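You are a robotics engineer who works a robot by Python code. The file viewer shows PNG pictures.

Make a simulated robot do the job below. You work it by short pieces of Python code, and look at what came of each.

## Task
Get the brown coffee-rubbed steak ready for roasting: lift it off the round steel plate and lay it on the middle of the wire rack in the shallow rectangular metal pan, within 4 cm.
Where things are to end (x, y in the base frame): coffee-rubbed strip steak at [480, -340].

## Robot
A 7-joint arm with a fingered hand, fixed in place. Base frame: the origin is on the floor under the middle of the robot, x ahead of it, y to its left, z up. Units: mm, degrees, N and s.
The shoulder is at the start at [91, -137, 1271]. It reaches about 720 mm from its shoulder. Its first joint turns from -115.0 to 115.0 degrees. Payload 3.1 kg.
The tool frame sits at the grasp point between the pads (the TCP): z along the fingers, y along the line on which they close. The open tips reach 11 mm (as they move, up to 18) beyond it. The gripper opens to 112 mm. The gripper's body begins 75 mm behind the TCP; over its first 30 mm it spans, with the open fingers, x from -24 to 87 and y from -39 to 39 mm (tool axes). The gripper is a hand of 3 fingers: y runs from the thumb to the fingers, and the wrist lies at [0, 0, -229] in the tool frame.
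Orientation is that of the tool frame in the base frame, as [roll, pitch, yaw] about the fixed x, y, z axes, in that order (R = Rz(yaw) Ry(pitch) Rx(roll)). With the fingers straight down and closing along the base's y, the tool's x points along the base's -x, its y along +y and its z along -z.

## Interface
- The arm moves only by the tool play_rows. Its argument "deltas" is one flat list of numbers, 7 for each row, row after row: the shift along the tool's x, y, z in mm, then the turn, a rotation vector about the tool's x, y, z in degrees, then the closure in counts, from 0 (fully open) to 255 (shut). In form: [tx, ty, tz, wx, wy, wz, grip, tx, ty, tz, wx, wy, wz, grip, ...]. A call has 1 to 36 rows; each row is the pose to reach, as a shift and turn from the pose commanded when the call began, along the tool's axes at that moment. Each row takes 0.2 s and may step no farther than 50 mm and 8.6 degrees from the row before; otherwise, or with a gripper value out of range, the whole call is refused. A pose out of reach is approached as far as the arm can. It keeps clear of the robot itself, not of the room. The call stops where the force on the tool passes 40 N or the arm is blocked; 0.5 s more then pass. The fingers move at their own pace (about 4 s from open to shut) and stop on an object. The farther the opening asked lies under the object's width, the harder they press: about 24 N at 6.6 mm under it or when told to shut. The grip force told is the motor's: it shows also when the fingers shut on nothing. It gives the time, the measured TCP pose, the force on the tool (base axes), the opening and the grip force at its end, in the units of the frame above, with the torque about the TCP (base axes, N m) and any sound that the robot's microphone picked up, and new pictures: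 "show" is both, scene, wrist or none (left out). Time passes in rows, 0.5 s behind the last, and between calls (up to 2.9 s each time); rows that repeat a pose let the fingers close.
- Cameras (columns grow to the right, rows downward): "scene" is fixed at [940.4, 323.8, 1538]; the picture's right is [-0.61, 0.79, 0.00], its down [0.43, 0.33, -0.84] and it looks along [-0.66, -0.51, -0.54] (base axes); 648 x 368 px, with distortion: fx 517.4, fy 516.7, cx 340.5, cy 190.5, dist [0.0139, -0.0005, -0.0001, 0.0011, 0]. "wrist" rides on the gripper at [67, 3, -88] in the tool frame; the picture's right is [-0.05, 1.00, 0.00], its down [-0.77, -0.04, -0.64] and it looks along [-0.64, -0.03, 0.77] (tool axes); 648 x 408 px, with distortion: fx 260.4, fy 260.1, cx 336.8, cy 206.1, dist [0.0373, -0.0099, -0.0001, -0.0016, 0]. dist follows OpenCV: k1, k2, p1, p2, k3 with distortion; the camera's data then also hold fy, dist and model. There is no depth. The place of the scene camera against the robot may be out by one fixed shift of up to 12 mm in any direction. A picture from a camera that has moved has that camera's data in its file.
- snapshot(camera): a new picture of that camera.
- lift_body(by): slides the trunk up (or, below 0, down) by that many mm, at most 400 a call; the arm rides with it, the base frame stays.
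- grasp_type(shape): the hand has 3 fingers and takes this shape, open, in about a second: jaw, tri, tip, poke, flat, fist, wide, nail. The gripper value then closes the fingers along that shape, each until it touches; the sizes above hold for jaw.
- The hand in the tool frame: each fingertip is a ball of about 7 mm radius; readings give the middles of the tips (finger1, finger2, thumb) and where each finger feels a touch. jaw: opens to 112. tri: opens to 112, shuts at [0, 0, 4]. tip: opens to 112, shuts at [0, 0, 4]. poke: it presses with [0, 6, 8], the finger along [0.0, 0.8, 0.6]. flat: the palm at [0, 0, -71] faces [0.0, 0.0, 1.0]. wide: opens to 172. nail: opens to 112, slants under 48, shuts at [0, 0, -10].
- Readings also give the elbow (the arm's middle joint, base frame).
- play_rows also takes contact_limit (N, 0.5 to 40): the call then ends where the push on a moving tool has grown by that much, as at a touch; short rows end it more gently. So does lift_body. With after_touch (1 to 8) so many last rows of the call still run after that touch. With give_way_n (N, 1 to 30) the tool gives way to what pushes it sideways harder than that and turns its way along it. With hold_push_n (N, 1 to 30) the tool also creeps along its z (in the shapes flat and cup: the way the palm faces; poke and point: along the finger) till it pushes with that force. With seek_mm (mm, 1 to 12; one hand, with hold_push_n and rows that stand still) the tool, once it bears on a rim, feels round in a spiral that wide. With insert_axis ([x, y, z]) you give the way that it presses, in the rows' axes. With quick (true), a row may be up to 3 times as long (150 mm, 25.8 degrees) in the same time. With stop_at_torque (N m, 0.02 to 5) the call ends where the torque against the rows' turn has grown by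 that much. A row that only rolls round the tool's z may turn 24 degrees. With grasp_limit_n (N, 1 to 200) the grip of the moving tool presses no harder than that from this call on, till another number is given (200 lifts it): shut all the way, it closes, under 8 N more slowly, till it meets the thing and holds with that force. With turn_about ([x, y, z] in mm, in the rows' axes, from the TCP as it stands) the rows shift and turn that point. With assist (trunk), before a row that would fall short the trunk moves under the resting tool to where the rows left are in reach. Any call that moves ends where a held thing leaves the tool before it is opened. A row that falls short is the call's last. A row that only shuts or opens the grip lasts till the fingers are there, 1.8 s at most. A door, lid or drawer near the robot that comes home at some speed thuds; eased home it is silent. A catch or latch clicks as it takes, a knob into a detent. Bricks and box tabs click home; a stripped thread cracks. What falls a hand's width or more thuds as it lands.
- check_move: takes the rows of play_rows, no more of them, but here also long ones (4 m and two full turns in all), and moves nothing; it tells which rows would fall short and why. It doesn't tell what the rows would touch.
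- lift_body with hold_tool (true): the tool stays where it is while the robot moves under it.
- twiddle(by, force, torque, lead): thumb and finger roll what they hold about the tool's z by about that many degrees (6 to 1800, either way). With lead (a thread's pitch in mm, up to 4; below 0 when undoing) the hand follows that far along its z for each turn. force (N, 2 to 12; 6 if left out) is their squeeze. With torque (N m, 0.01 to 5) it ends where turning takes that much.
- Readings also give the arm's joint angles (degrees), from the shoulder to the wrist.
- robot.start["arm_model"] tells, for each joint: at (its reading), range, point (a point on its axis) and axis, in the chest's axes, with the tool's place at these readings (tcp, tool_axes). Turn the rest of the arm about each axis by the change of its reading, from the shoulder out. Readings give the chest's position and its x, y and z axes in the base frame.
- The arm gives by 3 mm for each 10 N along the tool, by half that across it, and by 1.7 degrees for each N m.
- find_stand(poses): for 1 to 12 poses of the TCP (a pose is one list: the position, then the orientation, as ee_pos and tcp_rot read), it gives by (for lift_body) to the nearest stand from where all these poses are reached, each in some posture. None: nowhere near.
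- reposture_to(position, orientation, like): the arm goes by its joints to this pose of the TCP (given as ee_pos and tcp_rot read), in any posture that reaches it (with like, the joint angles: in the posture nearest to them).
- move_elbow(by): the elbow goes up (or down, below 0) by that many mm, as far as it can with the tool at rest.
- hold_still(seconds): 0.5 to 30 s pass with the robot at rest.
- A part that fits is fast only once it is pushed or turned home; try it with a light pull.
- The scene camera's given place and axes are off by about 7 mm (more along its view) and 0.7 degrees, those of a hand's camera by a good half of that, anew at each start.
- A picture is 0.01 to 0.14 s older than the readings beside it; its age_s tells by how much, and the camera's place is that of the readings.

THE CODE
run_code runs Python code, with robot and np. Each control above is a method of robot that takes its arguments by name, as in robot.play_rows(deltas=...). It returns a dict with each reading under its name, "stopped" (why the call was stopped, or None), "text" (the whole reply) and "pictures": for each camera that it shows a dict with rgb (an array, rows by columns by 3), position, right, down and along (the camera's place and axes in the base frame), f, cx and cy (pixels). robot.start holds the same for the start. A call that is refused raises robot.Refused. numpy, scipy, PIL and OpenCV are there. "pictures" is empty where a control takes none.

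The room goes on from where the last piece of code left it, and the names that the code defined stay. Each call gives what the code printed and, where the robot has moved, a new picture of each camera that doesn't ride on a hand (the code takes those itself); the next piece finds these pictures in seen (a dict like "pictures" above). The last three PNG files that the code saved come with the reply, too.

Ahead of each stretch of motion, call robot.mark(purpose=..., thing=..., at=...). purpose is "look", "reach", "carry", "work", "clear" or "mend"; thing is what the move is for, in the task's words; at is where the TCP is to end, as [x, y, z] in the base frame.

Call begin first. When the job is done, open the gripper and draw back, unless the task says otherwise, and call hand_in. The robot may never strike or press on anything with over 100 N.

Request:
begin()

```text
The code runs in /workdir/runs/start0.
t: 0.0
ee_pos: [271.9, -321.3, 1203.7]
tcp_rot: [179.9, 0.0, -180.0]
wrist_force: [0.2, -0.2, -0.4]
wrist_torque: [0.0, 0.03, 0.01]
grip_width: 111.9
gripper_force: 0.0
shape: jaw
fingertips: [[9.9, 61.7, 5.2], [-10.2, 61.4, 5.6], [-0.3, -62.8, 4.1]]
joint angles: [77.3, -31.7, 3.6, 118.2, 0.0, 58.2, -135.6]
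elbow: [124.1, -167.3, 1523.7]
trunk travel left (down, up): [-868.0, 122.0]
chest position: [0.9, -1.2, 1291.8]
chest axes: [[1.0, 0.0004, 0.0], [-0.0004, 1.0, 0.0009], [0.0, -0.0009, 1.0]]
at 0 s; pictures: scene
```

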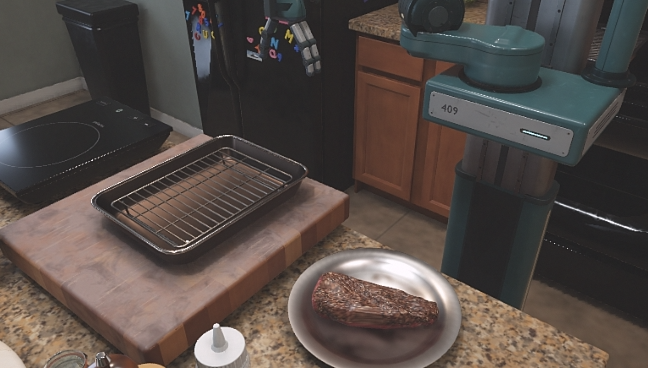

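```python
import json
from PIL import Image
print({k:(v if k!='pictures' else None) for k,v in robot.start.items()})
s=robot.snapshot(camera='scene'); w=robot.snapshot(camera='wrist')
print(s.keys())
for r in (s,w):
    for k,p in r['pictures'].items():
        print(k,{a:b for a,b in p.items() if a!='rgb'})
        im=Image.fromarray(p['rgb']); im.resize((im.width*2,im.height*2),Image.LANCZOS).save(k+'0.png')
S0=s['pictures']['scene']; W0=w['pictures']['wrist']
```

```text
{'stopped': None, 'text': 't: 0.0\nee_pos: [271.9, -321.3, 1203.7]\ntcp_rot: [179.9, 0.0, -180.0]\nwrist_force: [0.2, -0.2, -0.4]\nwrist_torque: [0.0, 0.03, 0.01]\ngrip_width: 111.9\ngripper_force: 0.0\nshape: jaw\nfingertips: [[9.9, 61.7, 5.2], [-10.2, 61.4, 5.6], [-0.3, -62.8, 4.1]]\njoint angles: [77.3, -31.7, 3.6, 118.2, 0.0, 58.2, -135.6]\nelbow: [124.1, -167.3, 1523.7]\ntrunk travel left (down, up): [-868.0, 122.0]\nchest position: [0.9, -1.2, 1291.8]\nchest axes: [[1.0, 0.0004, 0.0], [-0.0004, 1.0, 0.0009], [0.0, -0.0009, 1.0]]', 't': 0.0, 'ee_pos': [271.9, -321.3, 1203.7], 'tcp_rot': [179.9, 0.0, -180.0], 'wrist_force': [0.2, -0.2, -0.4], 'wrist_torque': [0.0, 0.03, 0.01], 'grip_width': 111.9, 'gripper_force': 0.0, 'shape': 'jaw', 'fingertips': [[9.9, 61.7, 5.2], [-10.2, 61.4, 5.6], [-0.3, -62.8, 4.1]], 'joint angles': [77.3, -31.7, 3.6, 118.2, 0.0, 58.2, -135.6], 'elbow': [124.1, -167.3, 1523.7], 'trunk travel left (down, up)': [-868.0, 122.0], 'chest position': [0.9, -1.2, 1291.8], 'chest axes': [[1.0, 0.0004, 0.0], [-0.0004, 1.0, 0.0009], [0.0, -0.0009, 1.0]], 'pictures': None, 'arm_model': {'at': [77.3, -31.71, 3.58, 118.23, 0.0, 58.19, -135.63], 'range': [[-112.0, 112.0], [-135.0, 135.0], [-18.0, 155.0], [2.0, 147.0], [-164.0, 164.0], [-115.0, 115.0], [-172.0, 172.0]], 'point': [[60.0, 1.1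, -99.9], [90.7, -135.4, -19.8], [90.7, -135.4, 0.2], [124.4, -169.5, 233.2], [179.9, -226.3, 223.3], [271.8, -320.1, 142.0], [271.8, -320.2, 72.0]], 'axis': [[0.0, -0.0009, -1.0], [0.0, -0.0009, -1.0], [0.7144, 0.6998, -0.0006], [0.7144, 0.6998, -0.0006], [0.5947, -0.6075, -0.5266], [0.7144, 0.6998, -0.0006], [0.0, -0.0008, -1.0]], 'slides': [False, False, False, False, False, False, False], 'tcp': [271.8, -320.3, -86.7], 'tool_axes': [[-1.0, -0.0006, 0.0], [-0.0006, 1.0, -0.0008], [0.0, -0.0008, -1.0]]}}
dict_keys(['stopped', 'text', 'taken', 'pictures'])
scene {'position': array([ 940.4,  323.8, 1538. ]), 'right': array([-0.6103,  0.7921,  0.    ]), 'down': array([ 0.4306,  0.3317, -0.8394]), 'along': array([-0.6649, -0.5123, -0.5435]), 'f': 517.4, 'cx': 340.5, 'cy': 190.5, 'fy': 516.7, 'dist': array([ 0.0139, -0.0005, -0.0001,  0.0011,  0.    ]), 'model': 'radial', 'age_s': 0.085}
wrist {'position': array([ 203.3, -319.9, 1291.5]), 'right': array([0.0462, 0.999 , 0.0012]), 'down': array([ 0.7723, -0.0365,  0.6343]), 'along': array([ 0.6336, -0.0283, -0.7731]), 'f': 260.4, 'cx': 336.8, 'cy': 206.1, 'fy': 260.1, 'dist': array([ 0.0373, -0.0099, -0.0001, -0.0016,  0.    ]), 'model': 'radial', 'age_s': 0.029}
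at 0 s; pictures: scene0.png, wrist0.png
```

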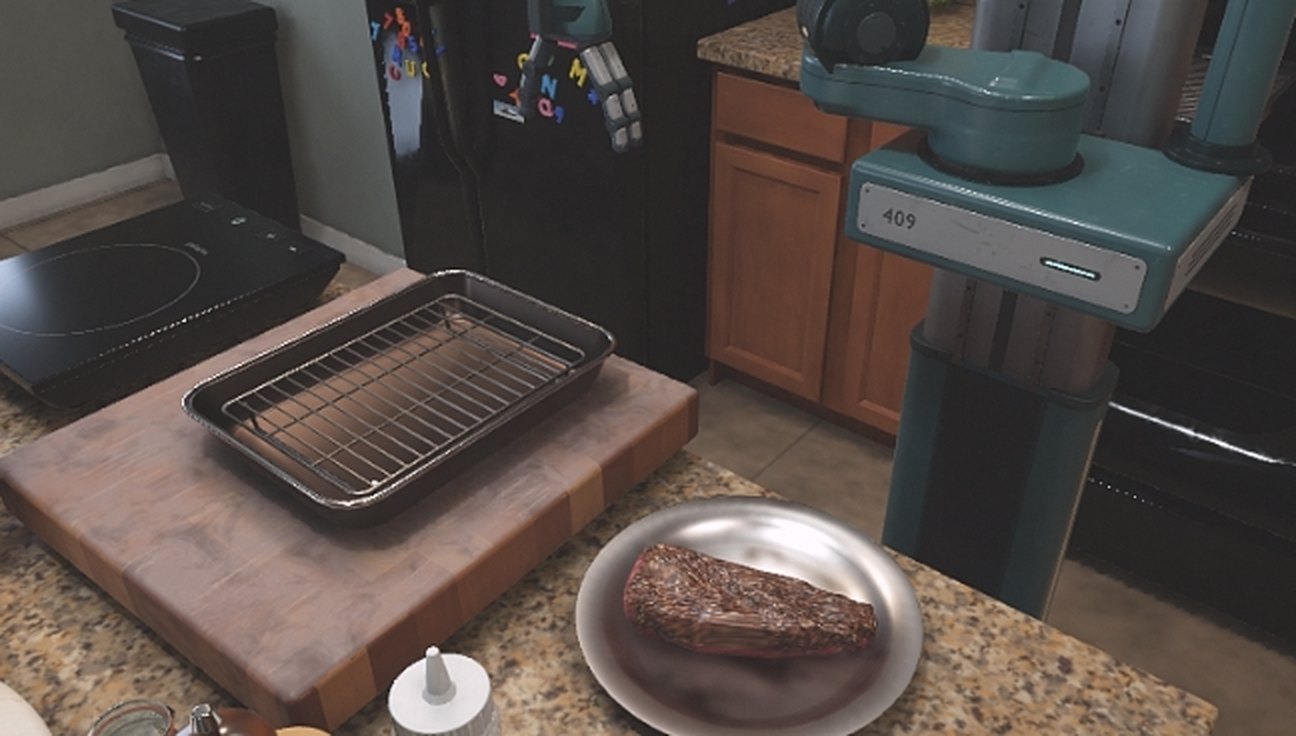

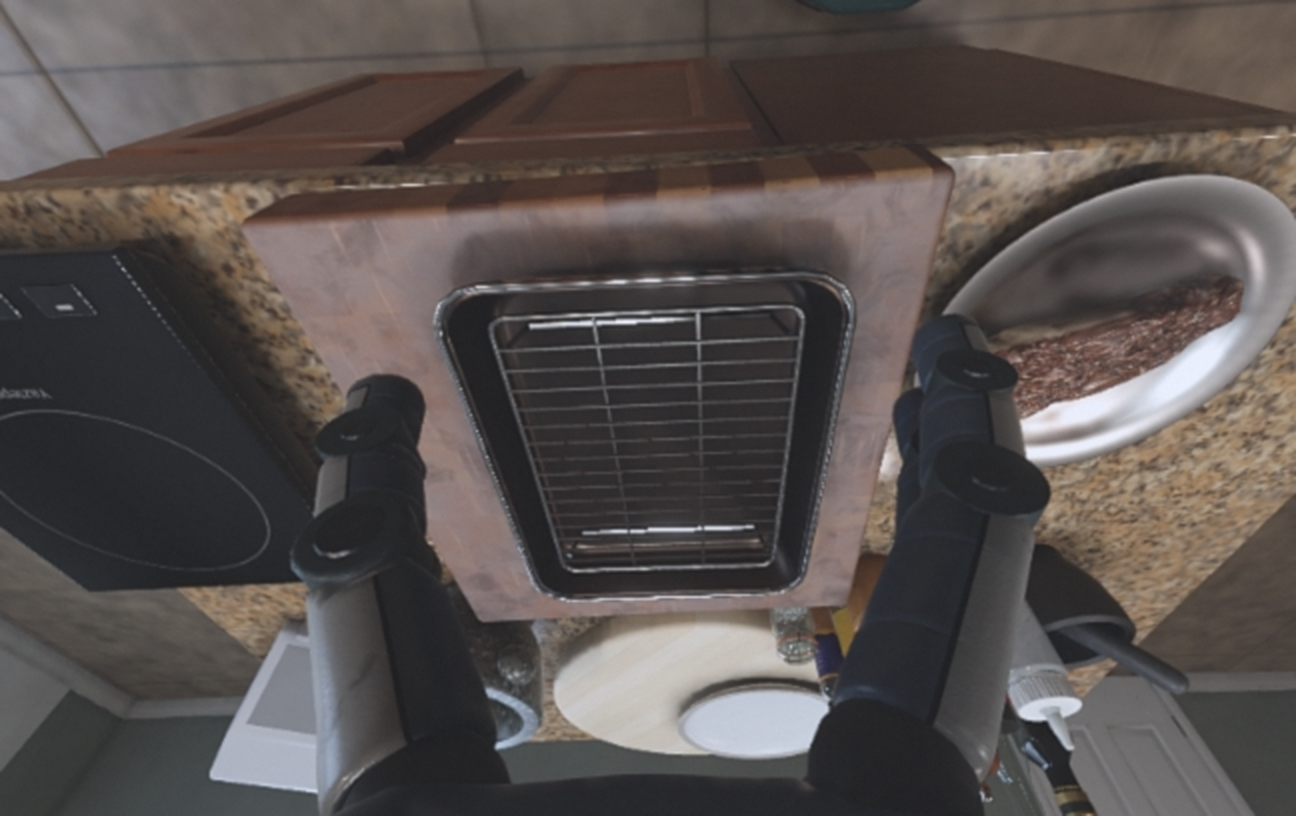

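```python
import cv2
from scipy.spatial.transform import Rotation as Rot
def K(p): return np.array([[p['f'],0,p['cx']],[0,p['fy'],p['cy']],[0,0,1.]])
def Rc(p): return np.stack([p['right'],p['down'],p['along']],1)
def ray(p,u,v):
    q=cv2.undistortPoints(np.array([[[u,v]]],float),K(p),np.array(p['dist']))[0,0]
    d=Rc(p)@np.array([q[0],q[1],1]); return np.array(p['position'],float),d/np.linalg.norm(d)
def onz(p,u,v,z):
    o,d=ray(p,u,v); return o+d*(z-o[2])/d[2]
def proj(p,X):
    X=np.atleast_2d(np.array(X,float)); Y=(X-p['position'])@np.linalg.inv(Rc(p)).T
    return cv2.projectPoints(Y,np.zeros(3),np.zeros(3),K(p),np.array(p['dist']))[0][:,0]
def tri(*obs):
    A=np.zeros((3,3));b=np.zeros(3);rs=[ray(*o) for o in obs]
    for o,d in rs:
        M=np.eye(3)-np.outer(d,d);A+=M;b+=M@o
    X=np.linalg.solve(A,b)
    return X.round(1),[round(float(np.linalg.norm(np.cross(X-o,d))),1) for o,d in rs]
def crop(p,x0,y0,x1,y1,sc,name,pts=None,gam=1.0):
    a=p['rgb'][y0:y1,x0:x1]
    a=(255*(a/255.)**gam).astype(np.uint8)
    a=cv2.resize(a,None,fx=sc,fy=sc,interpolation=cv2.INTER_CUBIC).copy()
    for x in range((x0+19)//20*20,x1,20):
        X=int((x-x0+.5)*sc); cv2.line(a,(X,0),(X,10),(0,255,0),1); cv2.putText(a,str(x),(X-12,22),0,.4,(0,255,0),1)
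        for y in range((y0+19)//20*20,y1,20):
            cv2.circle(a,(X,int((y-y0+.5)*sc)),1,(0,255,0),-1)
    for y in range((y0+19)//20*20,y1,20):
        Y=int((y-y0+.5)*sc); cv2.line(a,(0,Y),(10,Y),(0,255,0),1); cv2.putText(a,str(y),(12,Y+4),0,.4,(0,255,0),1)
    if pts is not None:
        for u,v in proj(p,pts): cv2.circle(a,(int((u-x0+.5)*sc),int((v-y0+.5)*sc)),2,(0,255,255),-1)
    Image.fromarray(a).save(name)
crop(S0,280,235,475,368,6,'a.png',gam=.8)
crop(W0,460,70,648,250,6,'b.png',gam=.8)
# rack corners
for n,s_,w_ in [('rack near -y',(225,146.5),(246,160)),('rack near +y',(294,177),(401,153)),('rack far +y',(179,249),(385,282)),('rack far -y',(110,203),(283,285)),('board near +y',(349,194.5),(476,84)),('board far +y',(146,352),(423,302))]:
    print(n,tri((S0,*s_),(W0,*w_)))
```

```text
rack near -y (array([ 343.6, -428.5, 1039. ]), [3.9, 3.9])
rack near +y (array([ 340.6, -252.8, 1033.1]), [3.6, 3.6])
rack far +y (array([ 597.9, -254.8, 1024.7]), [1.4, 1.4])
rack far -y (array([ 596.9, -435.7, 1030.6]), [6.8, 6.8])
board near +y (array([ 282.8, -170.8,  994.7]), [6.8, 6.8])
board far +y (array([ 732.9, -158.4,  985.6]), [1.9, 1.9])
at 0 s; pictures: a.png, b.png
```

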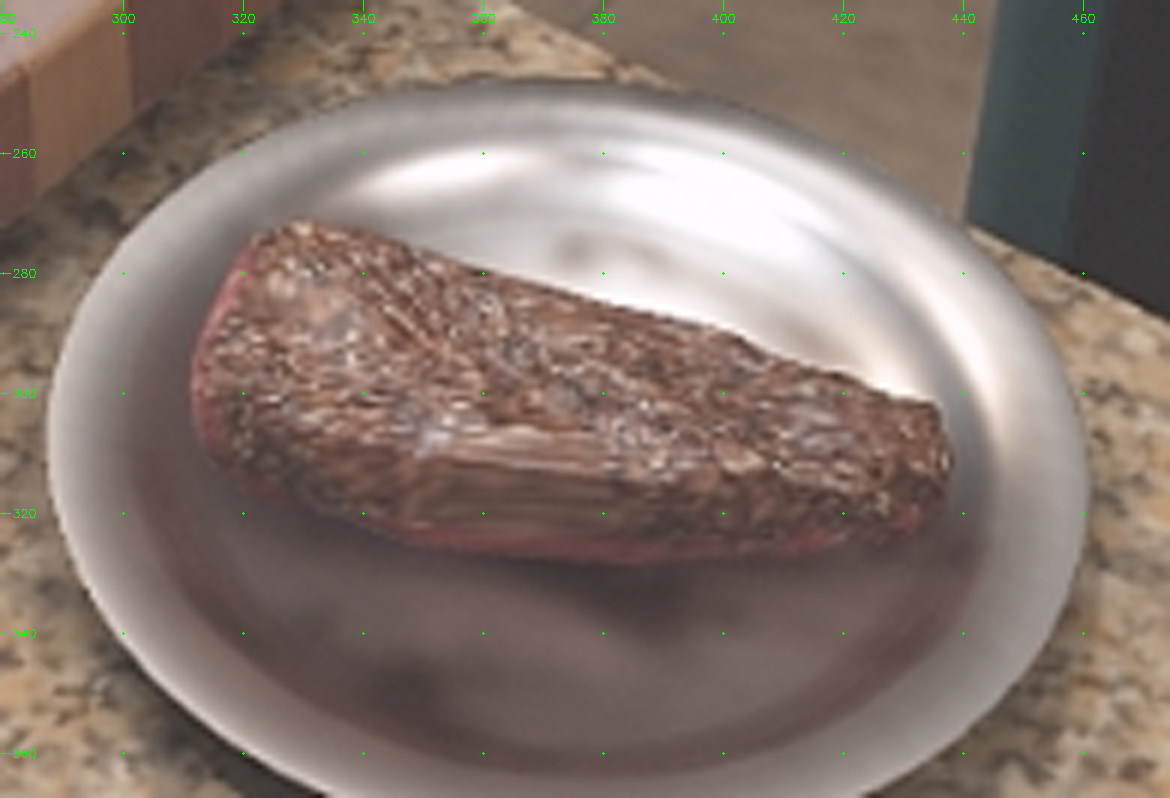

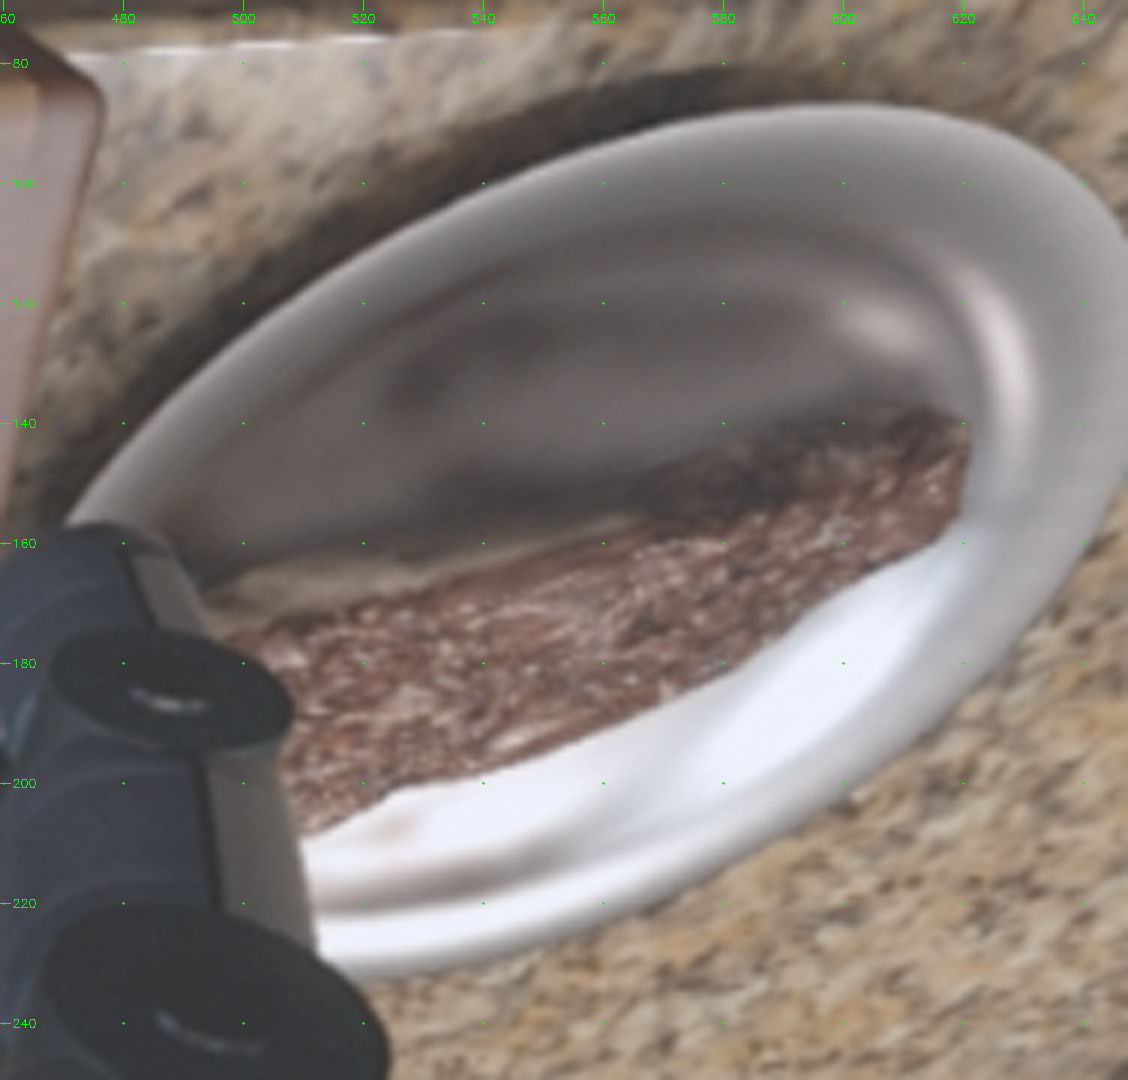

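```python
from scipy.optimize import least_squares
def A(x,y): return (280+x/6-.5,235+y/6-.5)
def B(x,y): return (460+x/6-.5,70+y/6-.5)
rs=[A(*q) for q in [(47,430),(75,310),(125,238),(250,150),(400,98),(560,82),(720,102),(850,155),(965,230),(1050,340),(1089,490),(1060,620),(990,715),(880,795),(290,790),(160,680),(80,560)]]
rw=[B(*q) for q in [(70,520),(160,410),(300,288),(480,185),(660,125),(840,102),(1000,128),(1100,195),(1110,500),(1000,655),(850,790),(660,900),(500,955),(350,980)]]
for z in (930,945,960,975):
  for p,pts in ((S0,rs),(W0,rw)):
    P=np.array([onz(p,*q,z)[:2] for q in pts])
    r=least_squares(lambda c:np.linalg.norm(P-c[:2],axis=1)-c[2],[450,0,130]); print(z,r.x.round(1),np.abs(r.fun).max().round(1))
print('tip',tri((S0,*A(935,405)),(W0,*B(968,425))),tri((S0,*A(945,475)),(W0,*B(960,520))))
for z in (965,980):
  print(z,[onz(S0,*A(*q),z)[:2].round().tolist() for q in [(300,222),(255,245),(205,350),(260,410),(420,440),(620,465),(800,480),(945,470),(935,405),(720,330),(500,272)]])
print([onz(S0,*A(*q),945)[:2].round().tolist() for q in [(200,440),(400,540),(620,562),(800,555),(920,530)]])
# fingertip check in the scene camera
R0=Rot.from_euler('xyz',robot.start['tcp_rot'],degrees=True).as_matrix()
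tips=np.array(robot.start['fingertips'])@R0.T+robot.start['ee_pos']
crop(S0,240,0,340,100,8,'a.png',pts=tips,gam=.6)
crop(S0,80,120,360,300,4,'b.png',gam=.7)
crop(W0,200,60,490,320,4,'c.png',gam=.7,pts=tips)
```

```text
930 [429.8  -2.1 139.6] 2.7
930 [450.4   5.1 133.5] 0.9
945 [442.4   5.9 136.1] 2.6
945 [440.2  -8.4 128. ] 0.9
960 [455.   14.  132.7] 2.6
960 [429.9 -21.9 122.4] 0.9
975 [467.6  22.  129.2] 2.5
975 [419.7 -35.3 116.9] 0.8
tip (array([385.3,  77.9, 943.4]), [6.0, 6.0]) (array([409.1,  91.7, 945.2]), [7.8, 7.8])
965 [[444.0, -81.0], [459.0, -85.0], [498.0, -70.0], [506.0, -45.0], [489.0, -7.0], [466.0, 38.0], [443.0, 76.0], [418.0, 103.0], [400.0, 90.0], [410.0, 32.0], [427.0, -26.0]]
980 [[457.0, -71.0], [472.0, -74.0], [510.0, -60.0], [517.0, -35.0], [501.0, 2.0], [478.0, 45.0], [456.0, 82.0], [431.0, 108.0], [414.0, 96.0], [424.0, 40.0], [441.0, -17.0]]
[[509.0, -64.0], [504.0, -2.0], [476.0, 46.0], [447.0, 80.0], [421.0, 100.0]]
at 0 s; pictures: a.png, b.png, c.png
```

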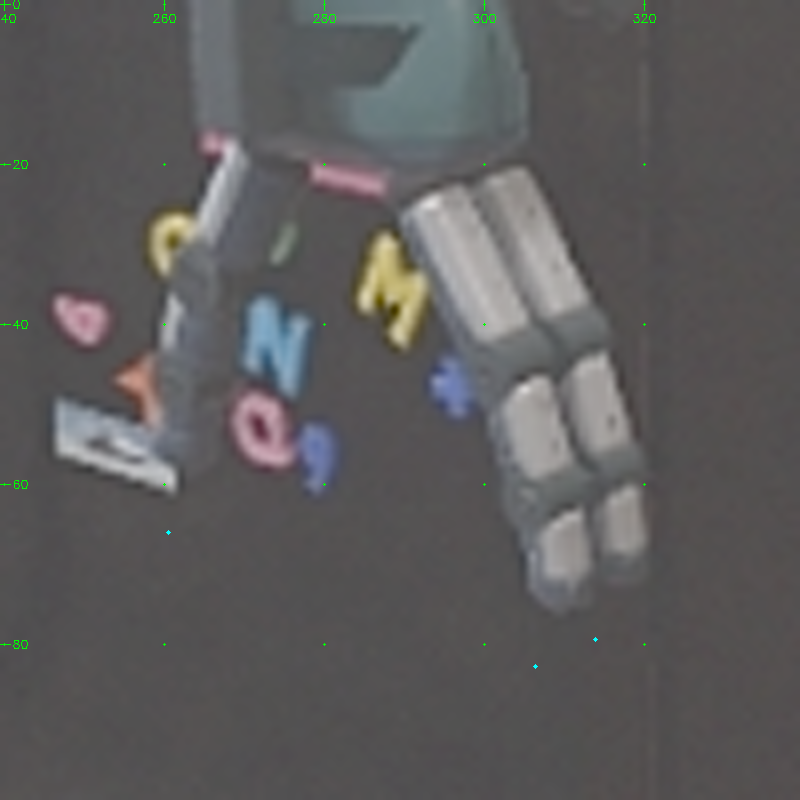

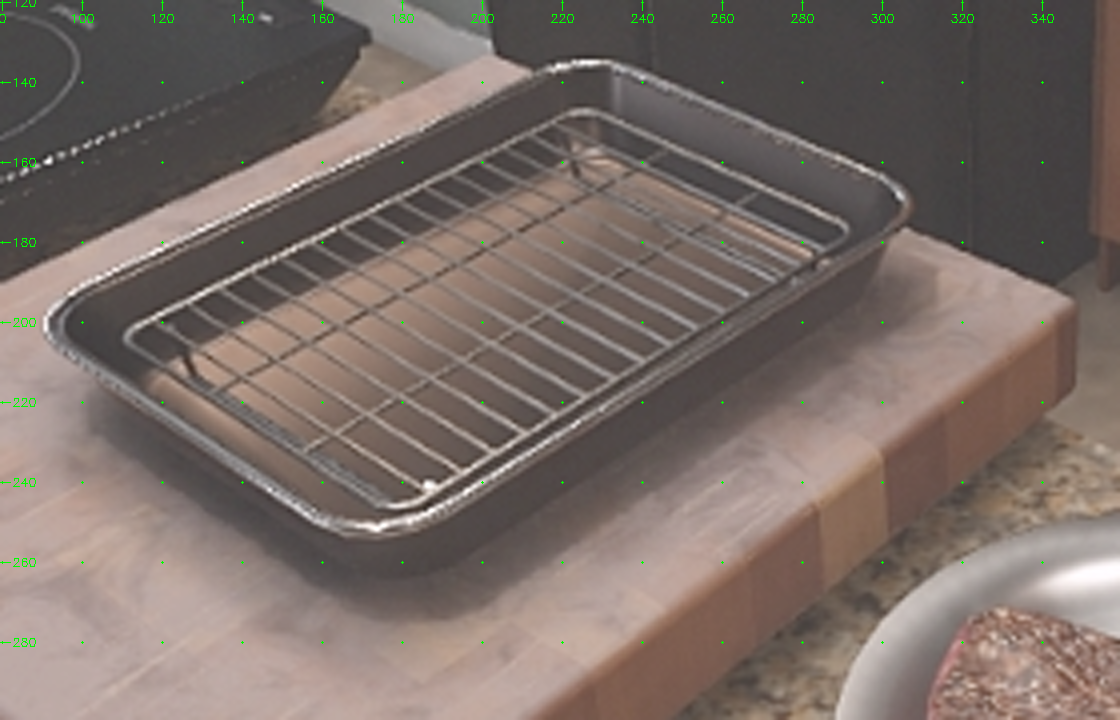

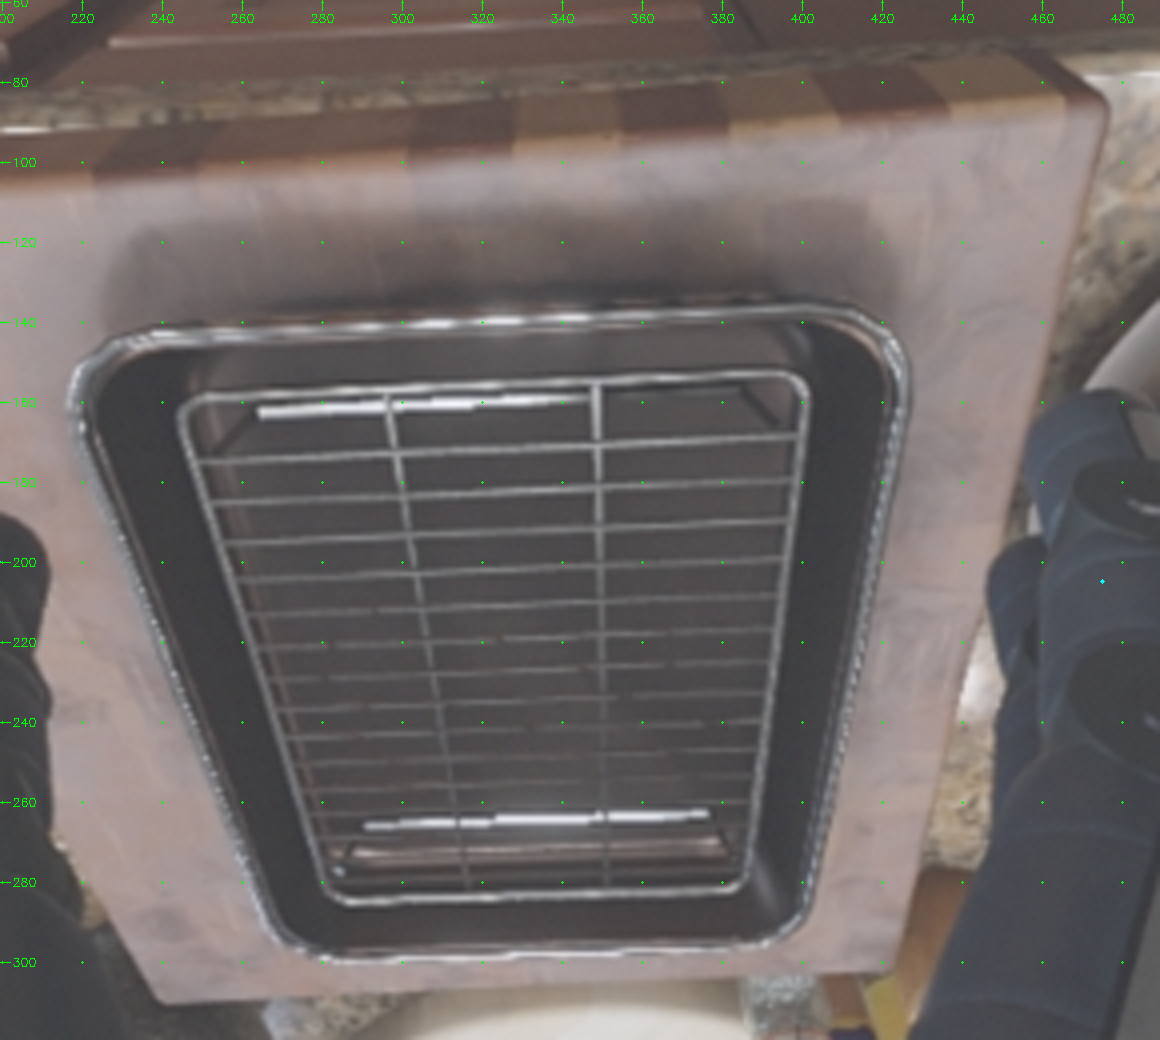

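```python
print(proj(W0,tips),proj(S0,tips))
def Sb(x,y): return (80+x/4-.5,120+y/4-.5)
def Wc(x,y): return (200+x/4-.5,60+y/4-.5)
def Sa(x,y): return (240+x/8-.5,y/8-.5)
rackpts=[(Sb(582,110),Wc(190,404)),(Sb(848,231),Wc(799,380)),(Sb(398,507),Wc(741,885)),(Sb(126,338),Wc(338,899)),(Sb(668,149),Wc(388,391)),(Sb(759,190),Wc(597,381))]
boardpts=[(Sb(1074,299),Wc(1108,100)),((146,351),Wc(893,972)),(Sb(492,55),(122.5,110.5))]
tipobs=[Sa(620,556),Sa(558,583),Sa(172,443)]
def adj(p,v):
    q=dict(p); R=Rot.from_rotvec(np.radians(v[3:6])).as_matrix()
    q['position']=np.array(p['position'])+v[:3]
    for k in ('right','down','along'): q[k]=R@np.array(p[k])
    return q
def adjw(p,v,Rt): return adj(p,np.r_[Rt@v[:3],Rt@v[3:6]])
def circ_res(p,pts,c):
    P=np.array([onz(p,*q,c[2])[:2] for q in pts]); return (np.linalg.norm(P-c[:2],axis=1)-c[3])
def res(v):
    S=adj(S0,v[:6]);W=adjw(W0,v[6:12],R0)
    r=[v[:3]/8,v[3:6]/.5,v[6:9]/2.5,v[9:12]/.3]
    r.append(((proj(S,tips)-tipobs)/np.array([[.8],[.8],[1.5]])).ravel())
    for pts,z in ((rackpts,v[12]),(boardpts,v[13])):
        for a,b in pts: r.append((onz(S,*a,z)-onz(W,*b,z))[:2]/(2.5 if z==v[12] else 4))
    r+= [circ_res(S,rs,v[14:18])/2,circ_res(W,rw,v[14:18])/2]
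    return np.concatenate(r)
sol=least_squares(res,np.r_[np.zeros(12),1030,990,440,0,940,130]); v=sol.x
print(v.round(2)); print(sol.fun.round(1))
S=adj(S0,v[:6]);W=adjw(W0,v[6:12],R0)
print([onz(W,*b,v[12]).round() for a,b in rackpts])
print('board corner',onz(S,*Sb(1074,299),v[13]))
for z in (910,920,930): print(z,onz(S,*Sb(1074,388),z))
print('tip',tri((S,*A(935,405)),(W,*B(968,425))),tri((S,*A(945,475)),(W,*B(960,520))))
for z in (945,955):
  print(z,[onz(S,*A(*q),z)[:2].round().tolist() for q in [(300,222),(255,245),(205,350),(260,410),(420,440),(620,465),(800,480),(945,470),(935,405),(720,330),(500,272)]])
print([onz(S,*A(*q),922)[:2].round().tolist() for q in [(200,440),(400,540),(620,562),(800,555),(920,530)]])
```

```text
[[490.71949371 167.43109018]
 [475.07237413 204.99175064]
 [198.82578683 199.76341559]] [[313.88514759  79.44382259]
 [306.48459458  82.87143297]
 [260.62494623  66.10482069]]
[-1.5200e+00 -6.0700e+00 -7.1800e+00  8.0000e-01 -4.0000e-01  2.6000e-01
  2.1400e+00  1.5100e+00 -2.9300e+00 -1.8000e-01 -7.0000e-02  2.0000e-02
  1.0180e+03  9.8317e+02  4.4971e+02  8.2600e+00  9.3347e+02  1.3441e+02]
[-0.2 -0.8 -0.9  1.6 -0.8  0.5  0.9  0.6 -1.2 -0.6 -0.2  0.1 -0.2 -0.3
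  0.1 -0.3  1.3  0.  -0.7 -0.8 -0.4  0.3 -0.  -0.2  0.1 -0.3  0.1  0.7
  0.3  0.9  0.1  0.4 -0.1  0.4 -0.4 -0.7  0.3  0.9  0.9 -0.3 -0.7 -0.2
  0.6  0.   0.6  0.  -0.2 -0.1 -0.   0.3  1.1 -0.7 -0.9 -0.4 -0.2  0.3
  0.3 -0.2 -0.3 -0.2 -0.2 -0.1 -0.3  0.2  0.4 -0.3 -0.6]
[array([ 352., -431., 1018.]), array([ 353., -250., 1018.]), array([ 606., -250., 1018.]), array([ 607., -432., 1018.]), array([ 351., -372., 1018.]), array([ 350., -310., 1018.])]
board corner [ 290.42122874 -164.11662847  983.17257616]
910 [ 267.35014484 -180.2678336   910.        ]
920 [ 278.16684476 -172.24633539  920.        ]
930 [ 288.98354469 -164.22483717  930.        ]
tip (array([391.6,  84.4, 938.5]), [0.2, 0.2]) (array([415.5,  98.2, 940.9]), [1.9, 1.9])
945 [[446.0, -84.0], [460.0, -88.0], [499.0, -73.0], [507.0, -48.0], [489.0, -10.0], [465.0, 35.0], [441.0, 73.0], [416.0, 100.0], [398.0, 87.0], [409.0, 29.0], [427.0, -29.0]]
955 [[454.0, -77.0], [468.0, -81.0], [507.0, -66.0], [514.0, -42.0], [497.0, -4.0], [473.0, 40.0], [450.0, 77.0], [425.0, 104.0], [407.0, 91.0], [418.0, 34.0], [436.0, -23.0]]
[[508.0, -68.0], [502.0, -6.0], [474.0, 42.0], [443.0, 77.0], [417.0, 96.0]]
at 0 s; pictures: none, as the robot has not moved
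```

```python
from scipy.interpolate import CubicSpline
def Rdown(ang):  # ang: direction of tool y in the base plane
    a=np.radians(ang); y=np.array([np.cos(a),np.sin(a),0]); z=np.array([0,0,-1.]); return np.stack([np.cross(y,z),y,z],1)
cmd={'p':np.array(robot.start['ee_pos']),'R':R0.copy()}
def mkrows(poses):
    out=[]
    for p,R,g in poses:
        out+=list(cmd['R'].T@(np.array(p)-cmd['p']))+list(np.degrees(Rot.from_matrix(cmd['R'].T@R).as_rotvec()))+[g]
    return [float(x) for x in out]
def play(poses,**kw):
    r=robot.play_rows(deltas=mkrows(poses),**kw)
    if r['stopped']:
        cmd['p']=np.array(r['ee_pos']);cmd['R']=Rot.from_euler('xyz',r['tcp_rot'],degrees=True).as_matrix()
    else: cmd['p']=np.array(poses[-1][0],float);cmd['R']=poses[-1][1]
    print(r['text']); return r
def ease(t): return (1-np.cos(np.pi*t))/2
def line(p1,R1,n,g):
    rv=Rot.from_matrix(cmd['R'].T@R1).as_rotvec()
    return [(cmd['p']+(np.array(p1)-cmd['p'])*ease(i/n),cmd['R']@Rot.from_rotvec(rv*ease(i/n)).as_matrix(),g) for i in range(1,n+1)]
def rpy(R): return list(Rot.from_matrix(R).as_euler('xyz',degrees=True))
print(robot.find_stand(poses=[[457,-5,935]+rpy(Rdown(22)),[480,-340,1030]+rpy(Rdown(90))])['text'])
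hover=[452,7,1045]
P=line(hover,Rdown(22),16,0)
c=robot.check_move(deltas=mkrows(P+[([457,-5,935],Rdown(22),0),([457,-5,1100],Rdown(22),0),([480,-340,1100],Rdown(90),0),([480,-340,1030],Rdown(90),0)]))
print(c['text'])
```

```text
by: 0.0
every row is in reach
fingertips at the last pose, as now bent (base frame): [[470.0, -278.0, 1025.0], [490.0, -278.0, 1025.0], [480.0, -403.0, 1026.0]]
at 0 s; pictures: scene
```

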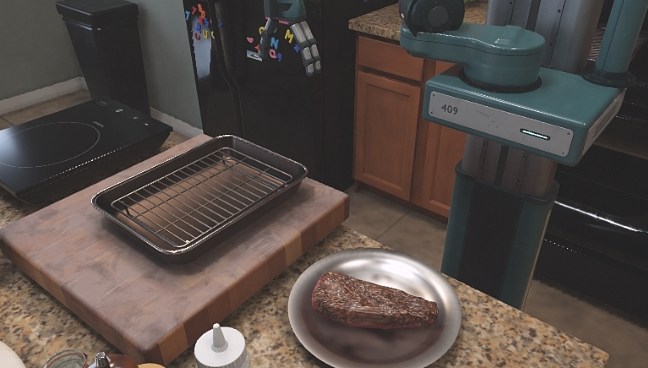

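```python
robot.mark(purpose='reach',thing='coffee-rubbed strip steak',at=hover)
r=play(P,show='both')
def Rof(r): return Rot.from_euler('xyz',r['tcp_rot'],degrees=True).as_matrix()
r1=r;W1r=r['pictures']['wrist'];S1r=r['pictures']['scene']
W1=adjw(W1r,v[6:12],Rof(r));S1=adj(S1r,v[:6])
tips1=np.array(r['fingertips'])@Rof(r).T+r['ee_pos']
crop(W1,0,0,648,408,2,'a.png',pts=[[457,-5,950]],gam=.8)
crop(S1,270,130,490,368,4,'b.png',pts=tips1,gam=.8)
```

```text
t: 3.8
ee_pos: [454.5, 6.1, 1044.6]
tcp_rot: [-179.9, 0.2, 112.2]
wrist_force: [0.4, -0.1, 1.2]
wrist_torque: [-0.01, 0.02, 0.01]
grip_width: 111.9
gripper_force: 0.1
shape: jaw
fingertips: [[9.9, 61.7, 5.2], [-10.2, 61.4, 5.6], [-0.3, -62.8, 4.1]]
joint angles: [17.3, -28.0, 31.3, 127.7, -0.7, 21.0, -10.9]
elbow: [342.7, -17.1, 1476.3]
joints allow a turn about the tool's z of: [200.0, -170.0]
trunk travel left (down, up): [-868.0, 122.0]
chest position: [1.1, 0.8, 1291.1]
chest axes: [[1.0, 0.0, -0.0016], [0.0, 1.0, -0.0008], [0.0016, 0.0008, 1.0]]
at 4 s; pictures: scene, a.png, b.png
```

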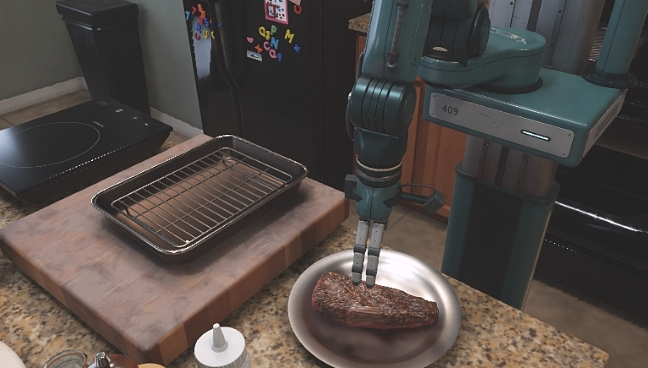

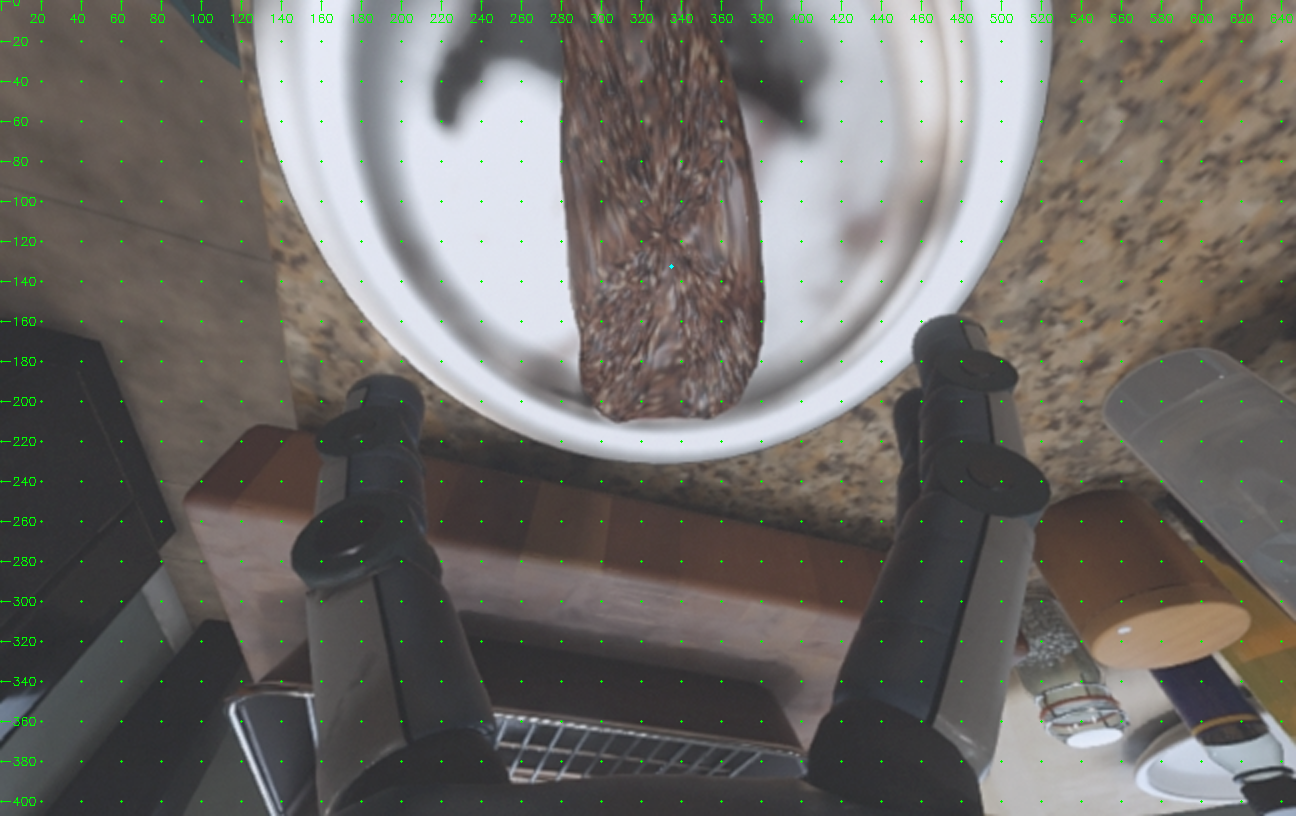

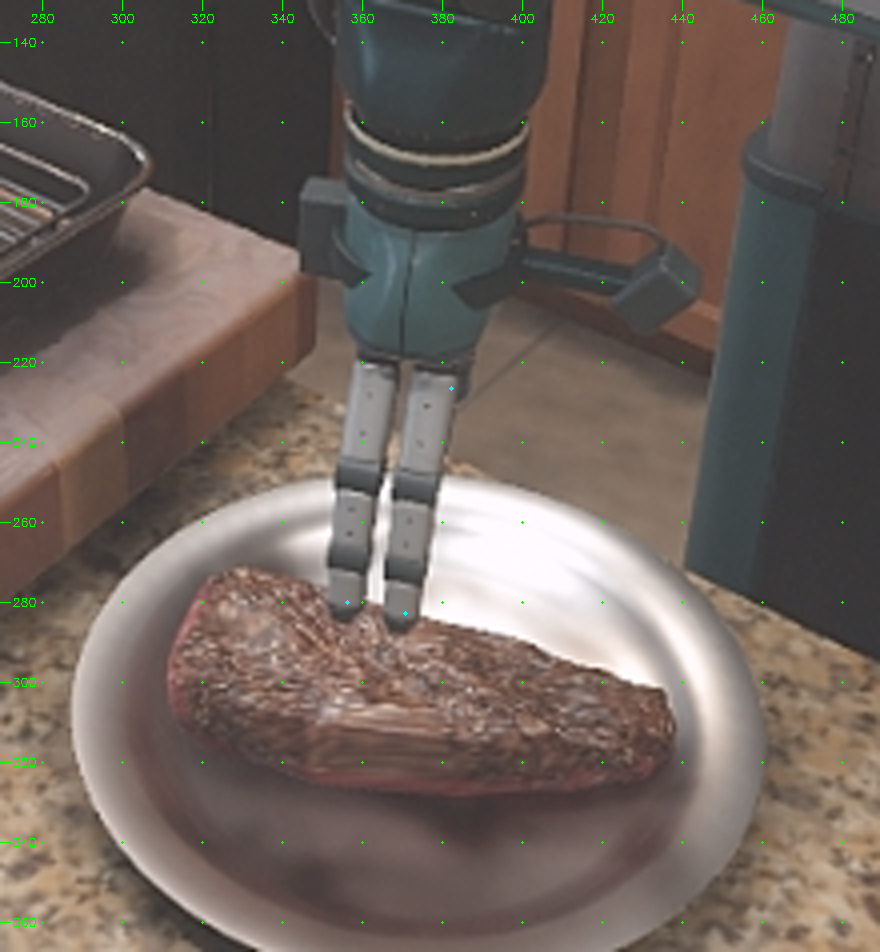

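```python
def H(x,y): return (x/2-.5,y/2-.5)
rw1=[H(*q) for q in [(254,20),(260,120),(285,220),(335,315),(450,410),(550,451),(660,464),(780,445),(880,395),(985,280),(1030,170),(1050,50)]]
def Sd(x,y): return (270+x/4-.5,130+y/4-.5)
def res2(u):
    S=adj(S0,u[:6]);Wn=adjw(W1r,u[6:12],Rof(r1))
    r=[res(u),circ_res(Wn,rw1,u[14:18])/1.5,(proj(S,tips1[:2])-[Sd(401,614),Sd(345,602)]).ravel()/.8]
    r.append((onz(S,*Sb(1074,299),u[13])-onz(Wn,*H(184,497),u[13]))[:2]/3)
    return np.concatenate(r)
sol=least_squares(res2,v);v2=sol.x;np.set_printoptions(suppress=True);print(v2.round(2));print(sol.fun.round(1))
S=adj(S0,v2[:6]);W=adjw(W0,v2[6:12],R0);W1=adjw(W1r,v2[6:12],Rof(r1))
print('board bottom corner',tri((S,*Sb(1074,388)),(W1,*H(256,425))))
for h in (912,916,920,924,928):
    t=tips1.copy();t[:,2]=2*h-t[:,2];print(h,proj(W1,t).round().tolist())
# top views in steak axes
c0=np.array([457,-5.]);ex=Rdown(22)[:2,0];ey=Rdown(22)[:2,1]
def ortho(p,z,sc=3):
    a,b=np.meshgrid(np.arange(-60,60,1/sc),np.arange(130,-110,-1/sc))
    X=np.c_[c0+a.reshape(-1,1)*ey+b.reshape(-1,1)*ex,np.full(a.size,z)]
    uv=proj(p,X).astype(np.float32).reshape(*a.shape,2)
    im=cv2.remap(p['rgb'],uv[...,0],uv[...,1],cv2.INTER_CUBIC)
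    im=(255*(im/255.)**.75).astype(np.uint8)
    for i in range(-40,60,20):
        for j in range(-100,130,20): cv2.circle(im,(int((i+60)*sc),int((130-j)*sc)),3 if i==j==0 else 1,(0,255,0),-1)
    return im
Image.fromarray(np.hstack([ortho(p,950) for p in (S,W,W1)])).save('a.png')
Image.fromarray(np.hstack([ortho(p,925) for p in (S,W,W1)])).save('b.png')
```

```text
[  -2.33   -9.43  -11.39    0.98   -0.05    0.22    5.4     2.53    0.29
   -0.3    -0.27   -0.02 1016.74  982.01  446.54    7.62  934.27  134.43]
[-0.3 -1.2 -1.4  2.  -0.1  0.4  2.2  1.   0.1 -1.  -0.9 -0.1 -0.7 -0.7
 -0.5 -0.8  0.8 -0.3 -0.4 -1.3 -0.4 -0.2  0.1 -0.3  0.5  0.1  0.3  0.2
  0.4  0.4 -0.2  0.  -0.4  0.2 -0.3 -1.1 -0.2  0.1 -0.1 -1.4 -1.7 -1.
  0.  -0.4  0.3 -0.1 -0.3  0.   0.1  0.6  1.6 -0.4 -0.9 -0.8 -0.5  0.2
  0.2 -0.2 -0.3 -0.3 -0.3 -0.2 -0.3  0.2  0.2 -0.6 -1.2 -2.4 -1.   1.7
  4.8  2.7  0.1 -2.  -0.7  1.1  1.4  0.2  0.   0.5  0.9 -0.1  1.  -2.
 -3.4]
board bottom corner (array([ 290. , -160.7,  931.9]), [1.4, 1.4])
912 [[388.0, 55.0], [387.0, 74.0], [284.0, 70.0]]
916 [[389.0, 57.0], [388.0, 76.0], [283.0, 72.0]]
920 [[390.0, 58.0], [389.0, 78.0], [282.0, 73.0]]
924 [[391.0, 60.0], [390.0, 80.0], [281.0, 75.0]]
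928 [[393.0, 61.0], [391.0, 82.0], [279.0, 77.0]]
at 4 s; pictures: a.png, b.png
```

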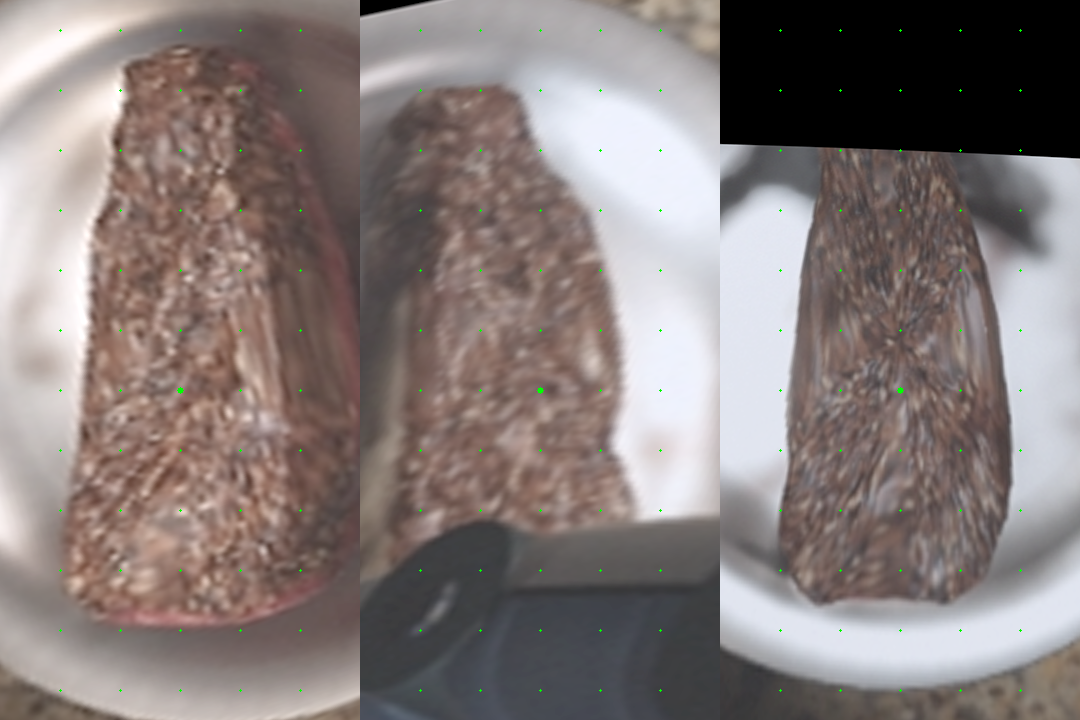

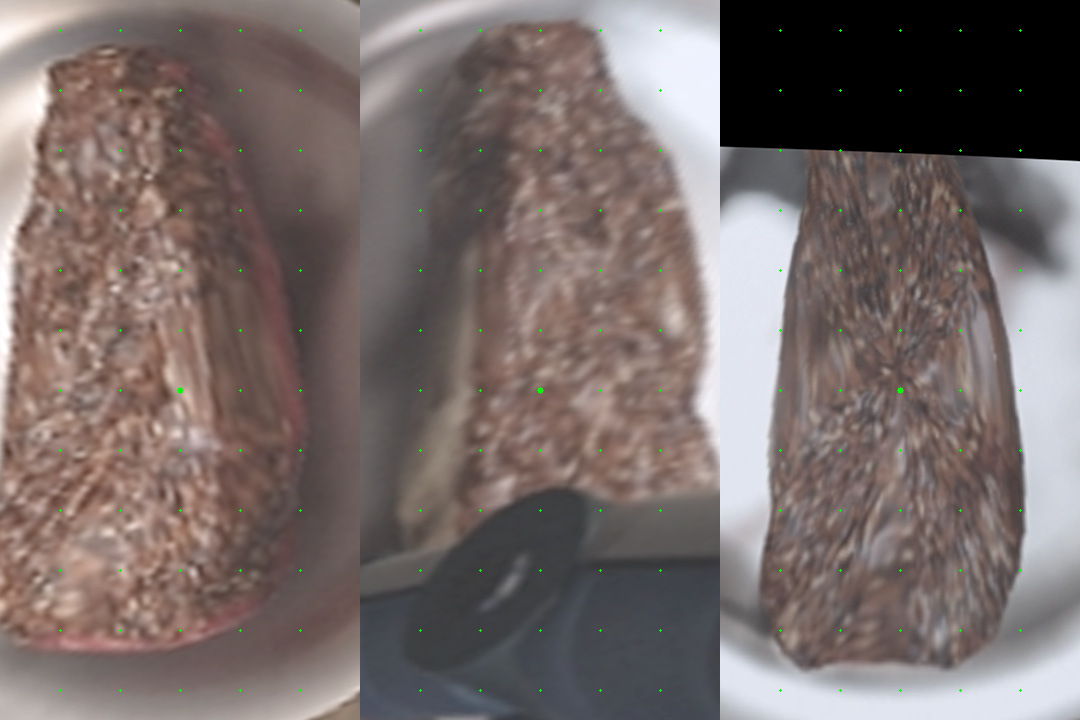

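```python
def patch(p,c,z,h=30,d=(0,0)):
    a,b=np.meshgrid(np.arange(-h,h,1.),np.arange(-h,h,1.))
    X=np.c_[c[0]+d[0]+a.ravel(),c[1]+d[1]+b.ravel(),np.full(a.size,z)]
    uv=proj(p,X).astype(np.float32).reshape(*a.shape,2)
    g=cv2.cvtColor(p['rgb'],cv2.COLOR_RGB2GRAY).astype(np.float32)
    im=cv2.remap(g,uv[...,0],uv[...,1],cv2.INTER_CUBIC)
    return cv2.GaussianBlur(im,(0,0),1.5)-cv2.GaussianBlur(im,(0,0),8)
matches=[]
for c,pa,pb,n in [((600,60),S,W1,'S W1'),((610,20),S,W1,'S W1'),((590,-70),S,W1,'S W1'),((330,-105),S,W1,'S W1'),((320,-95),W,W1,'W W1'),((620,60),W,W1,'W W1'),((650,90),W,W1,'W W1'),((340,150),S,W,'S W'),((320,-90),S,W,'S W'),((440,190),S,W,'S W')]:
    m=cv2.matchTemplate(patch(pb,c,920,42),patch(pa,c,920,20),cv2.TM_CCOEFF_NORMED)
    _,mx,_,loc=cv2.minMaxLoc(m); d=np.array(loc)-22
    ua=proj(pa,[*c,920])[0];ub=proj(pb,[c[0]+d[0],c[1]+d[1],920])[0]
    print(n,c,round(mx,2),d,tri((pa,*ua),(pb,*ub)))
    if mx>.6: matches.append((n,ua,ub))
def ell(p,pts,c):
    P=np.array([onz(p,*q,c[2])[:2] for q in pts])-c[:2];t=np.arctan2(P[:,1],P[:,0])
    return np.linalg.norm(P,axis=1)-c[3]-c[4]*np.cos(2*t)-c[5]*np.sin(2*t)
def res3(u):
    C={'S':adj(S0,u[:6]),'W':adjw(W0,u[6:12],R0),'W1':adjw(W1r,u[6:12],Rof(r1))}
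    r=[res(u)[:36],ell(C['S'],rs,u[14:20]),ell(C['W'],rw,u[14:20]),ell(C['W1'],rw1,u[14:20]),(proj(C['S'],tips1[:2])-[Sd(401,614),Sd(345,602)]).ravel()/.8]
    r.append((onz(C['S'],*Sb(1074,299),u[13])-onz(C['W1'],*H(184,497),u[13]))[:2]/4)
    for n,a,b in matches:
        i,j=n.split(); r.append((onz(C[i],*a,u[20])-onz(C[j],*b,u[20]))[:2]/1.5)
    return np.concatenate(r)
sol=least_squares(res3,np.r_[v,0,0,920],loss='soft_l1');v3=sol.x;print(v3.round(2));print(sol.fun.round(1))
```

```text
S W1 (600, 60) 1.0 [-22 -22] (array([588.8,  42.6, 899.8]), [8.4, 8.4])
S W1 (610, 20) 0.28 [ -7 -20] (array([605.1,   6.8, 913.1]), [8.8, 8.8])
S W1 (590, -70) 0.46 [-9  4] (array([586.5, -72.6, 913. ]), [1.6, 1.6])
S W1 (330, -105) 0.72 [-1  3] (array([ 326.4, -107. ,  915.6]), [0.9, 0.9])
W W1 (320, -95) 0.38 [ -2 -13] (array([ 319.7, -100.5,  927.2]), [2.4, 2.4])
W W1 (620, 60) 0.33 [1 8] (array([628.2,  67.6, 912.4]), [0.3, 0.3])
W W1 (650, 90) 0.41 [-1  6] (array([656.6,  96.5, 913.6]), [0.7, 0.7])
S W (340, 150) 0.69 [-21  22] (array([325.3, 155.5, 920.5]), [13.0, 13.0])
S W (320, -90) 0.58 [-8 -8] (array([313.8, -94.2, 913.8]), [0.1, 0.1])
S W (440, 190) 0.16 [-17 -21] (array([430.4, 186.9, 907.2]), [0.9, 0.9])
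[  -1.8    -8.45  -13.2     0.86    0.05    0.22   10.07    1.59    1.15
   -0.13   -0.63   -0.   1015.93  981.84  445.18    7.53  932.21  134.56
    0.56    0.91  902.61]
[ -0.2  -1.1  -1.7   1.7   0.1   0.4   4.    0.6   0.5  -0.4  -2.1  -0.
  -0.9  -0.4  -0.6  -0.5   0.8  -0.1  -0.3  -1.3  -0.   -0.1  -0.4  -0.1
  -0.3   0.7   0.5   0.2   0.7   0.5   0.3   0.4  -0.8   0.5  -0.1  -1.
   1.3   2.3   2.   -1.   -2.3  -1.4   0.5  -0.3   1.3   0.5   0.1   0.1
  -0.2   0.2   2.1  -0.9  -1.   -0.9  -0.7   0.3   0.3  -0.5  -0.6  -0.3
  -0.1  -0.1  -0.7   0.1   0.3  -0.9  -1.4  -1.4  -0.    3.4   7.6   4.2
   0.5  -2.5  -1.1   1.1   1.2  -0.2   0.2   0.4   0.8  -0.2   0.9  -0.8
  -3.    2.2  10.3  -3.9  -1.8   0.5 -30.3]
at 4 s; pictures: none, as the robot has not moved
```

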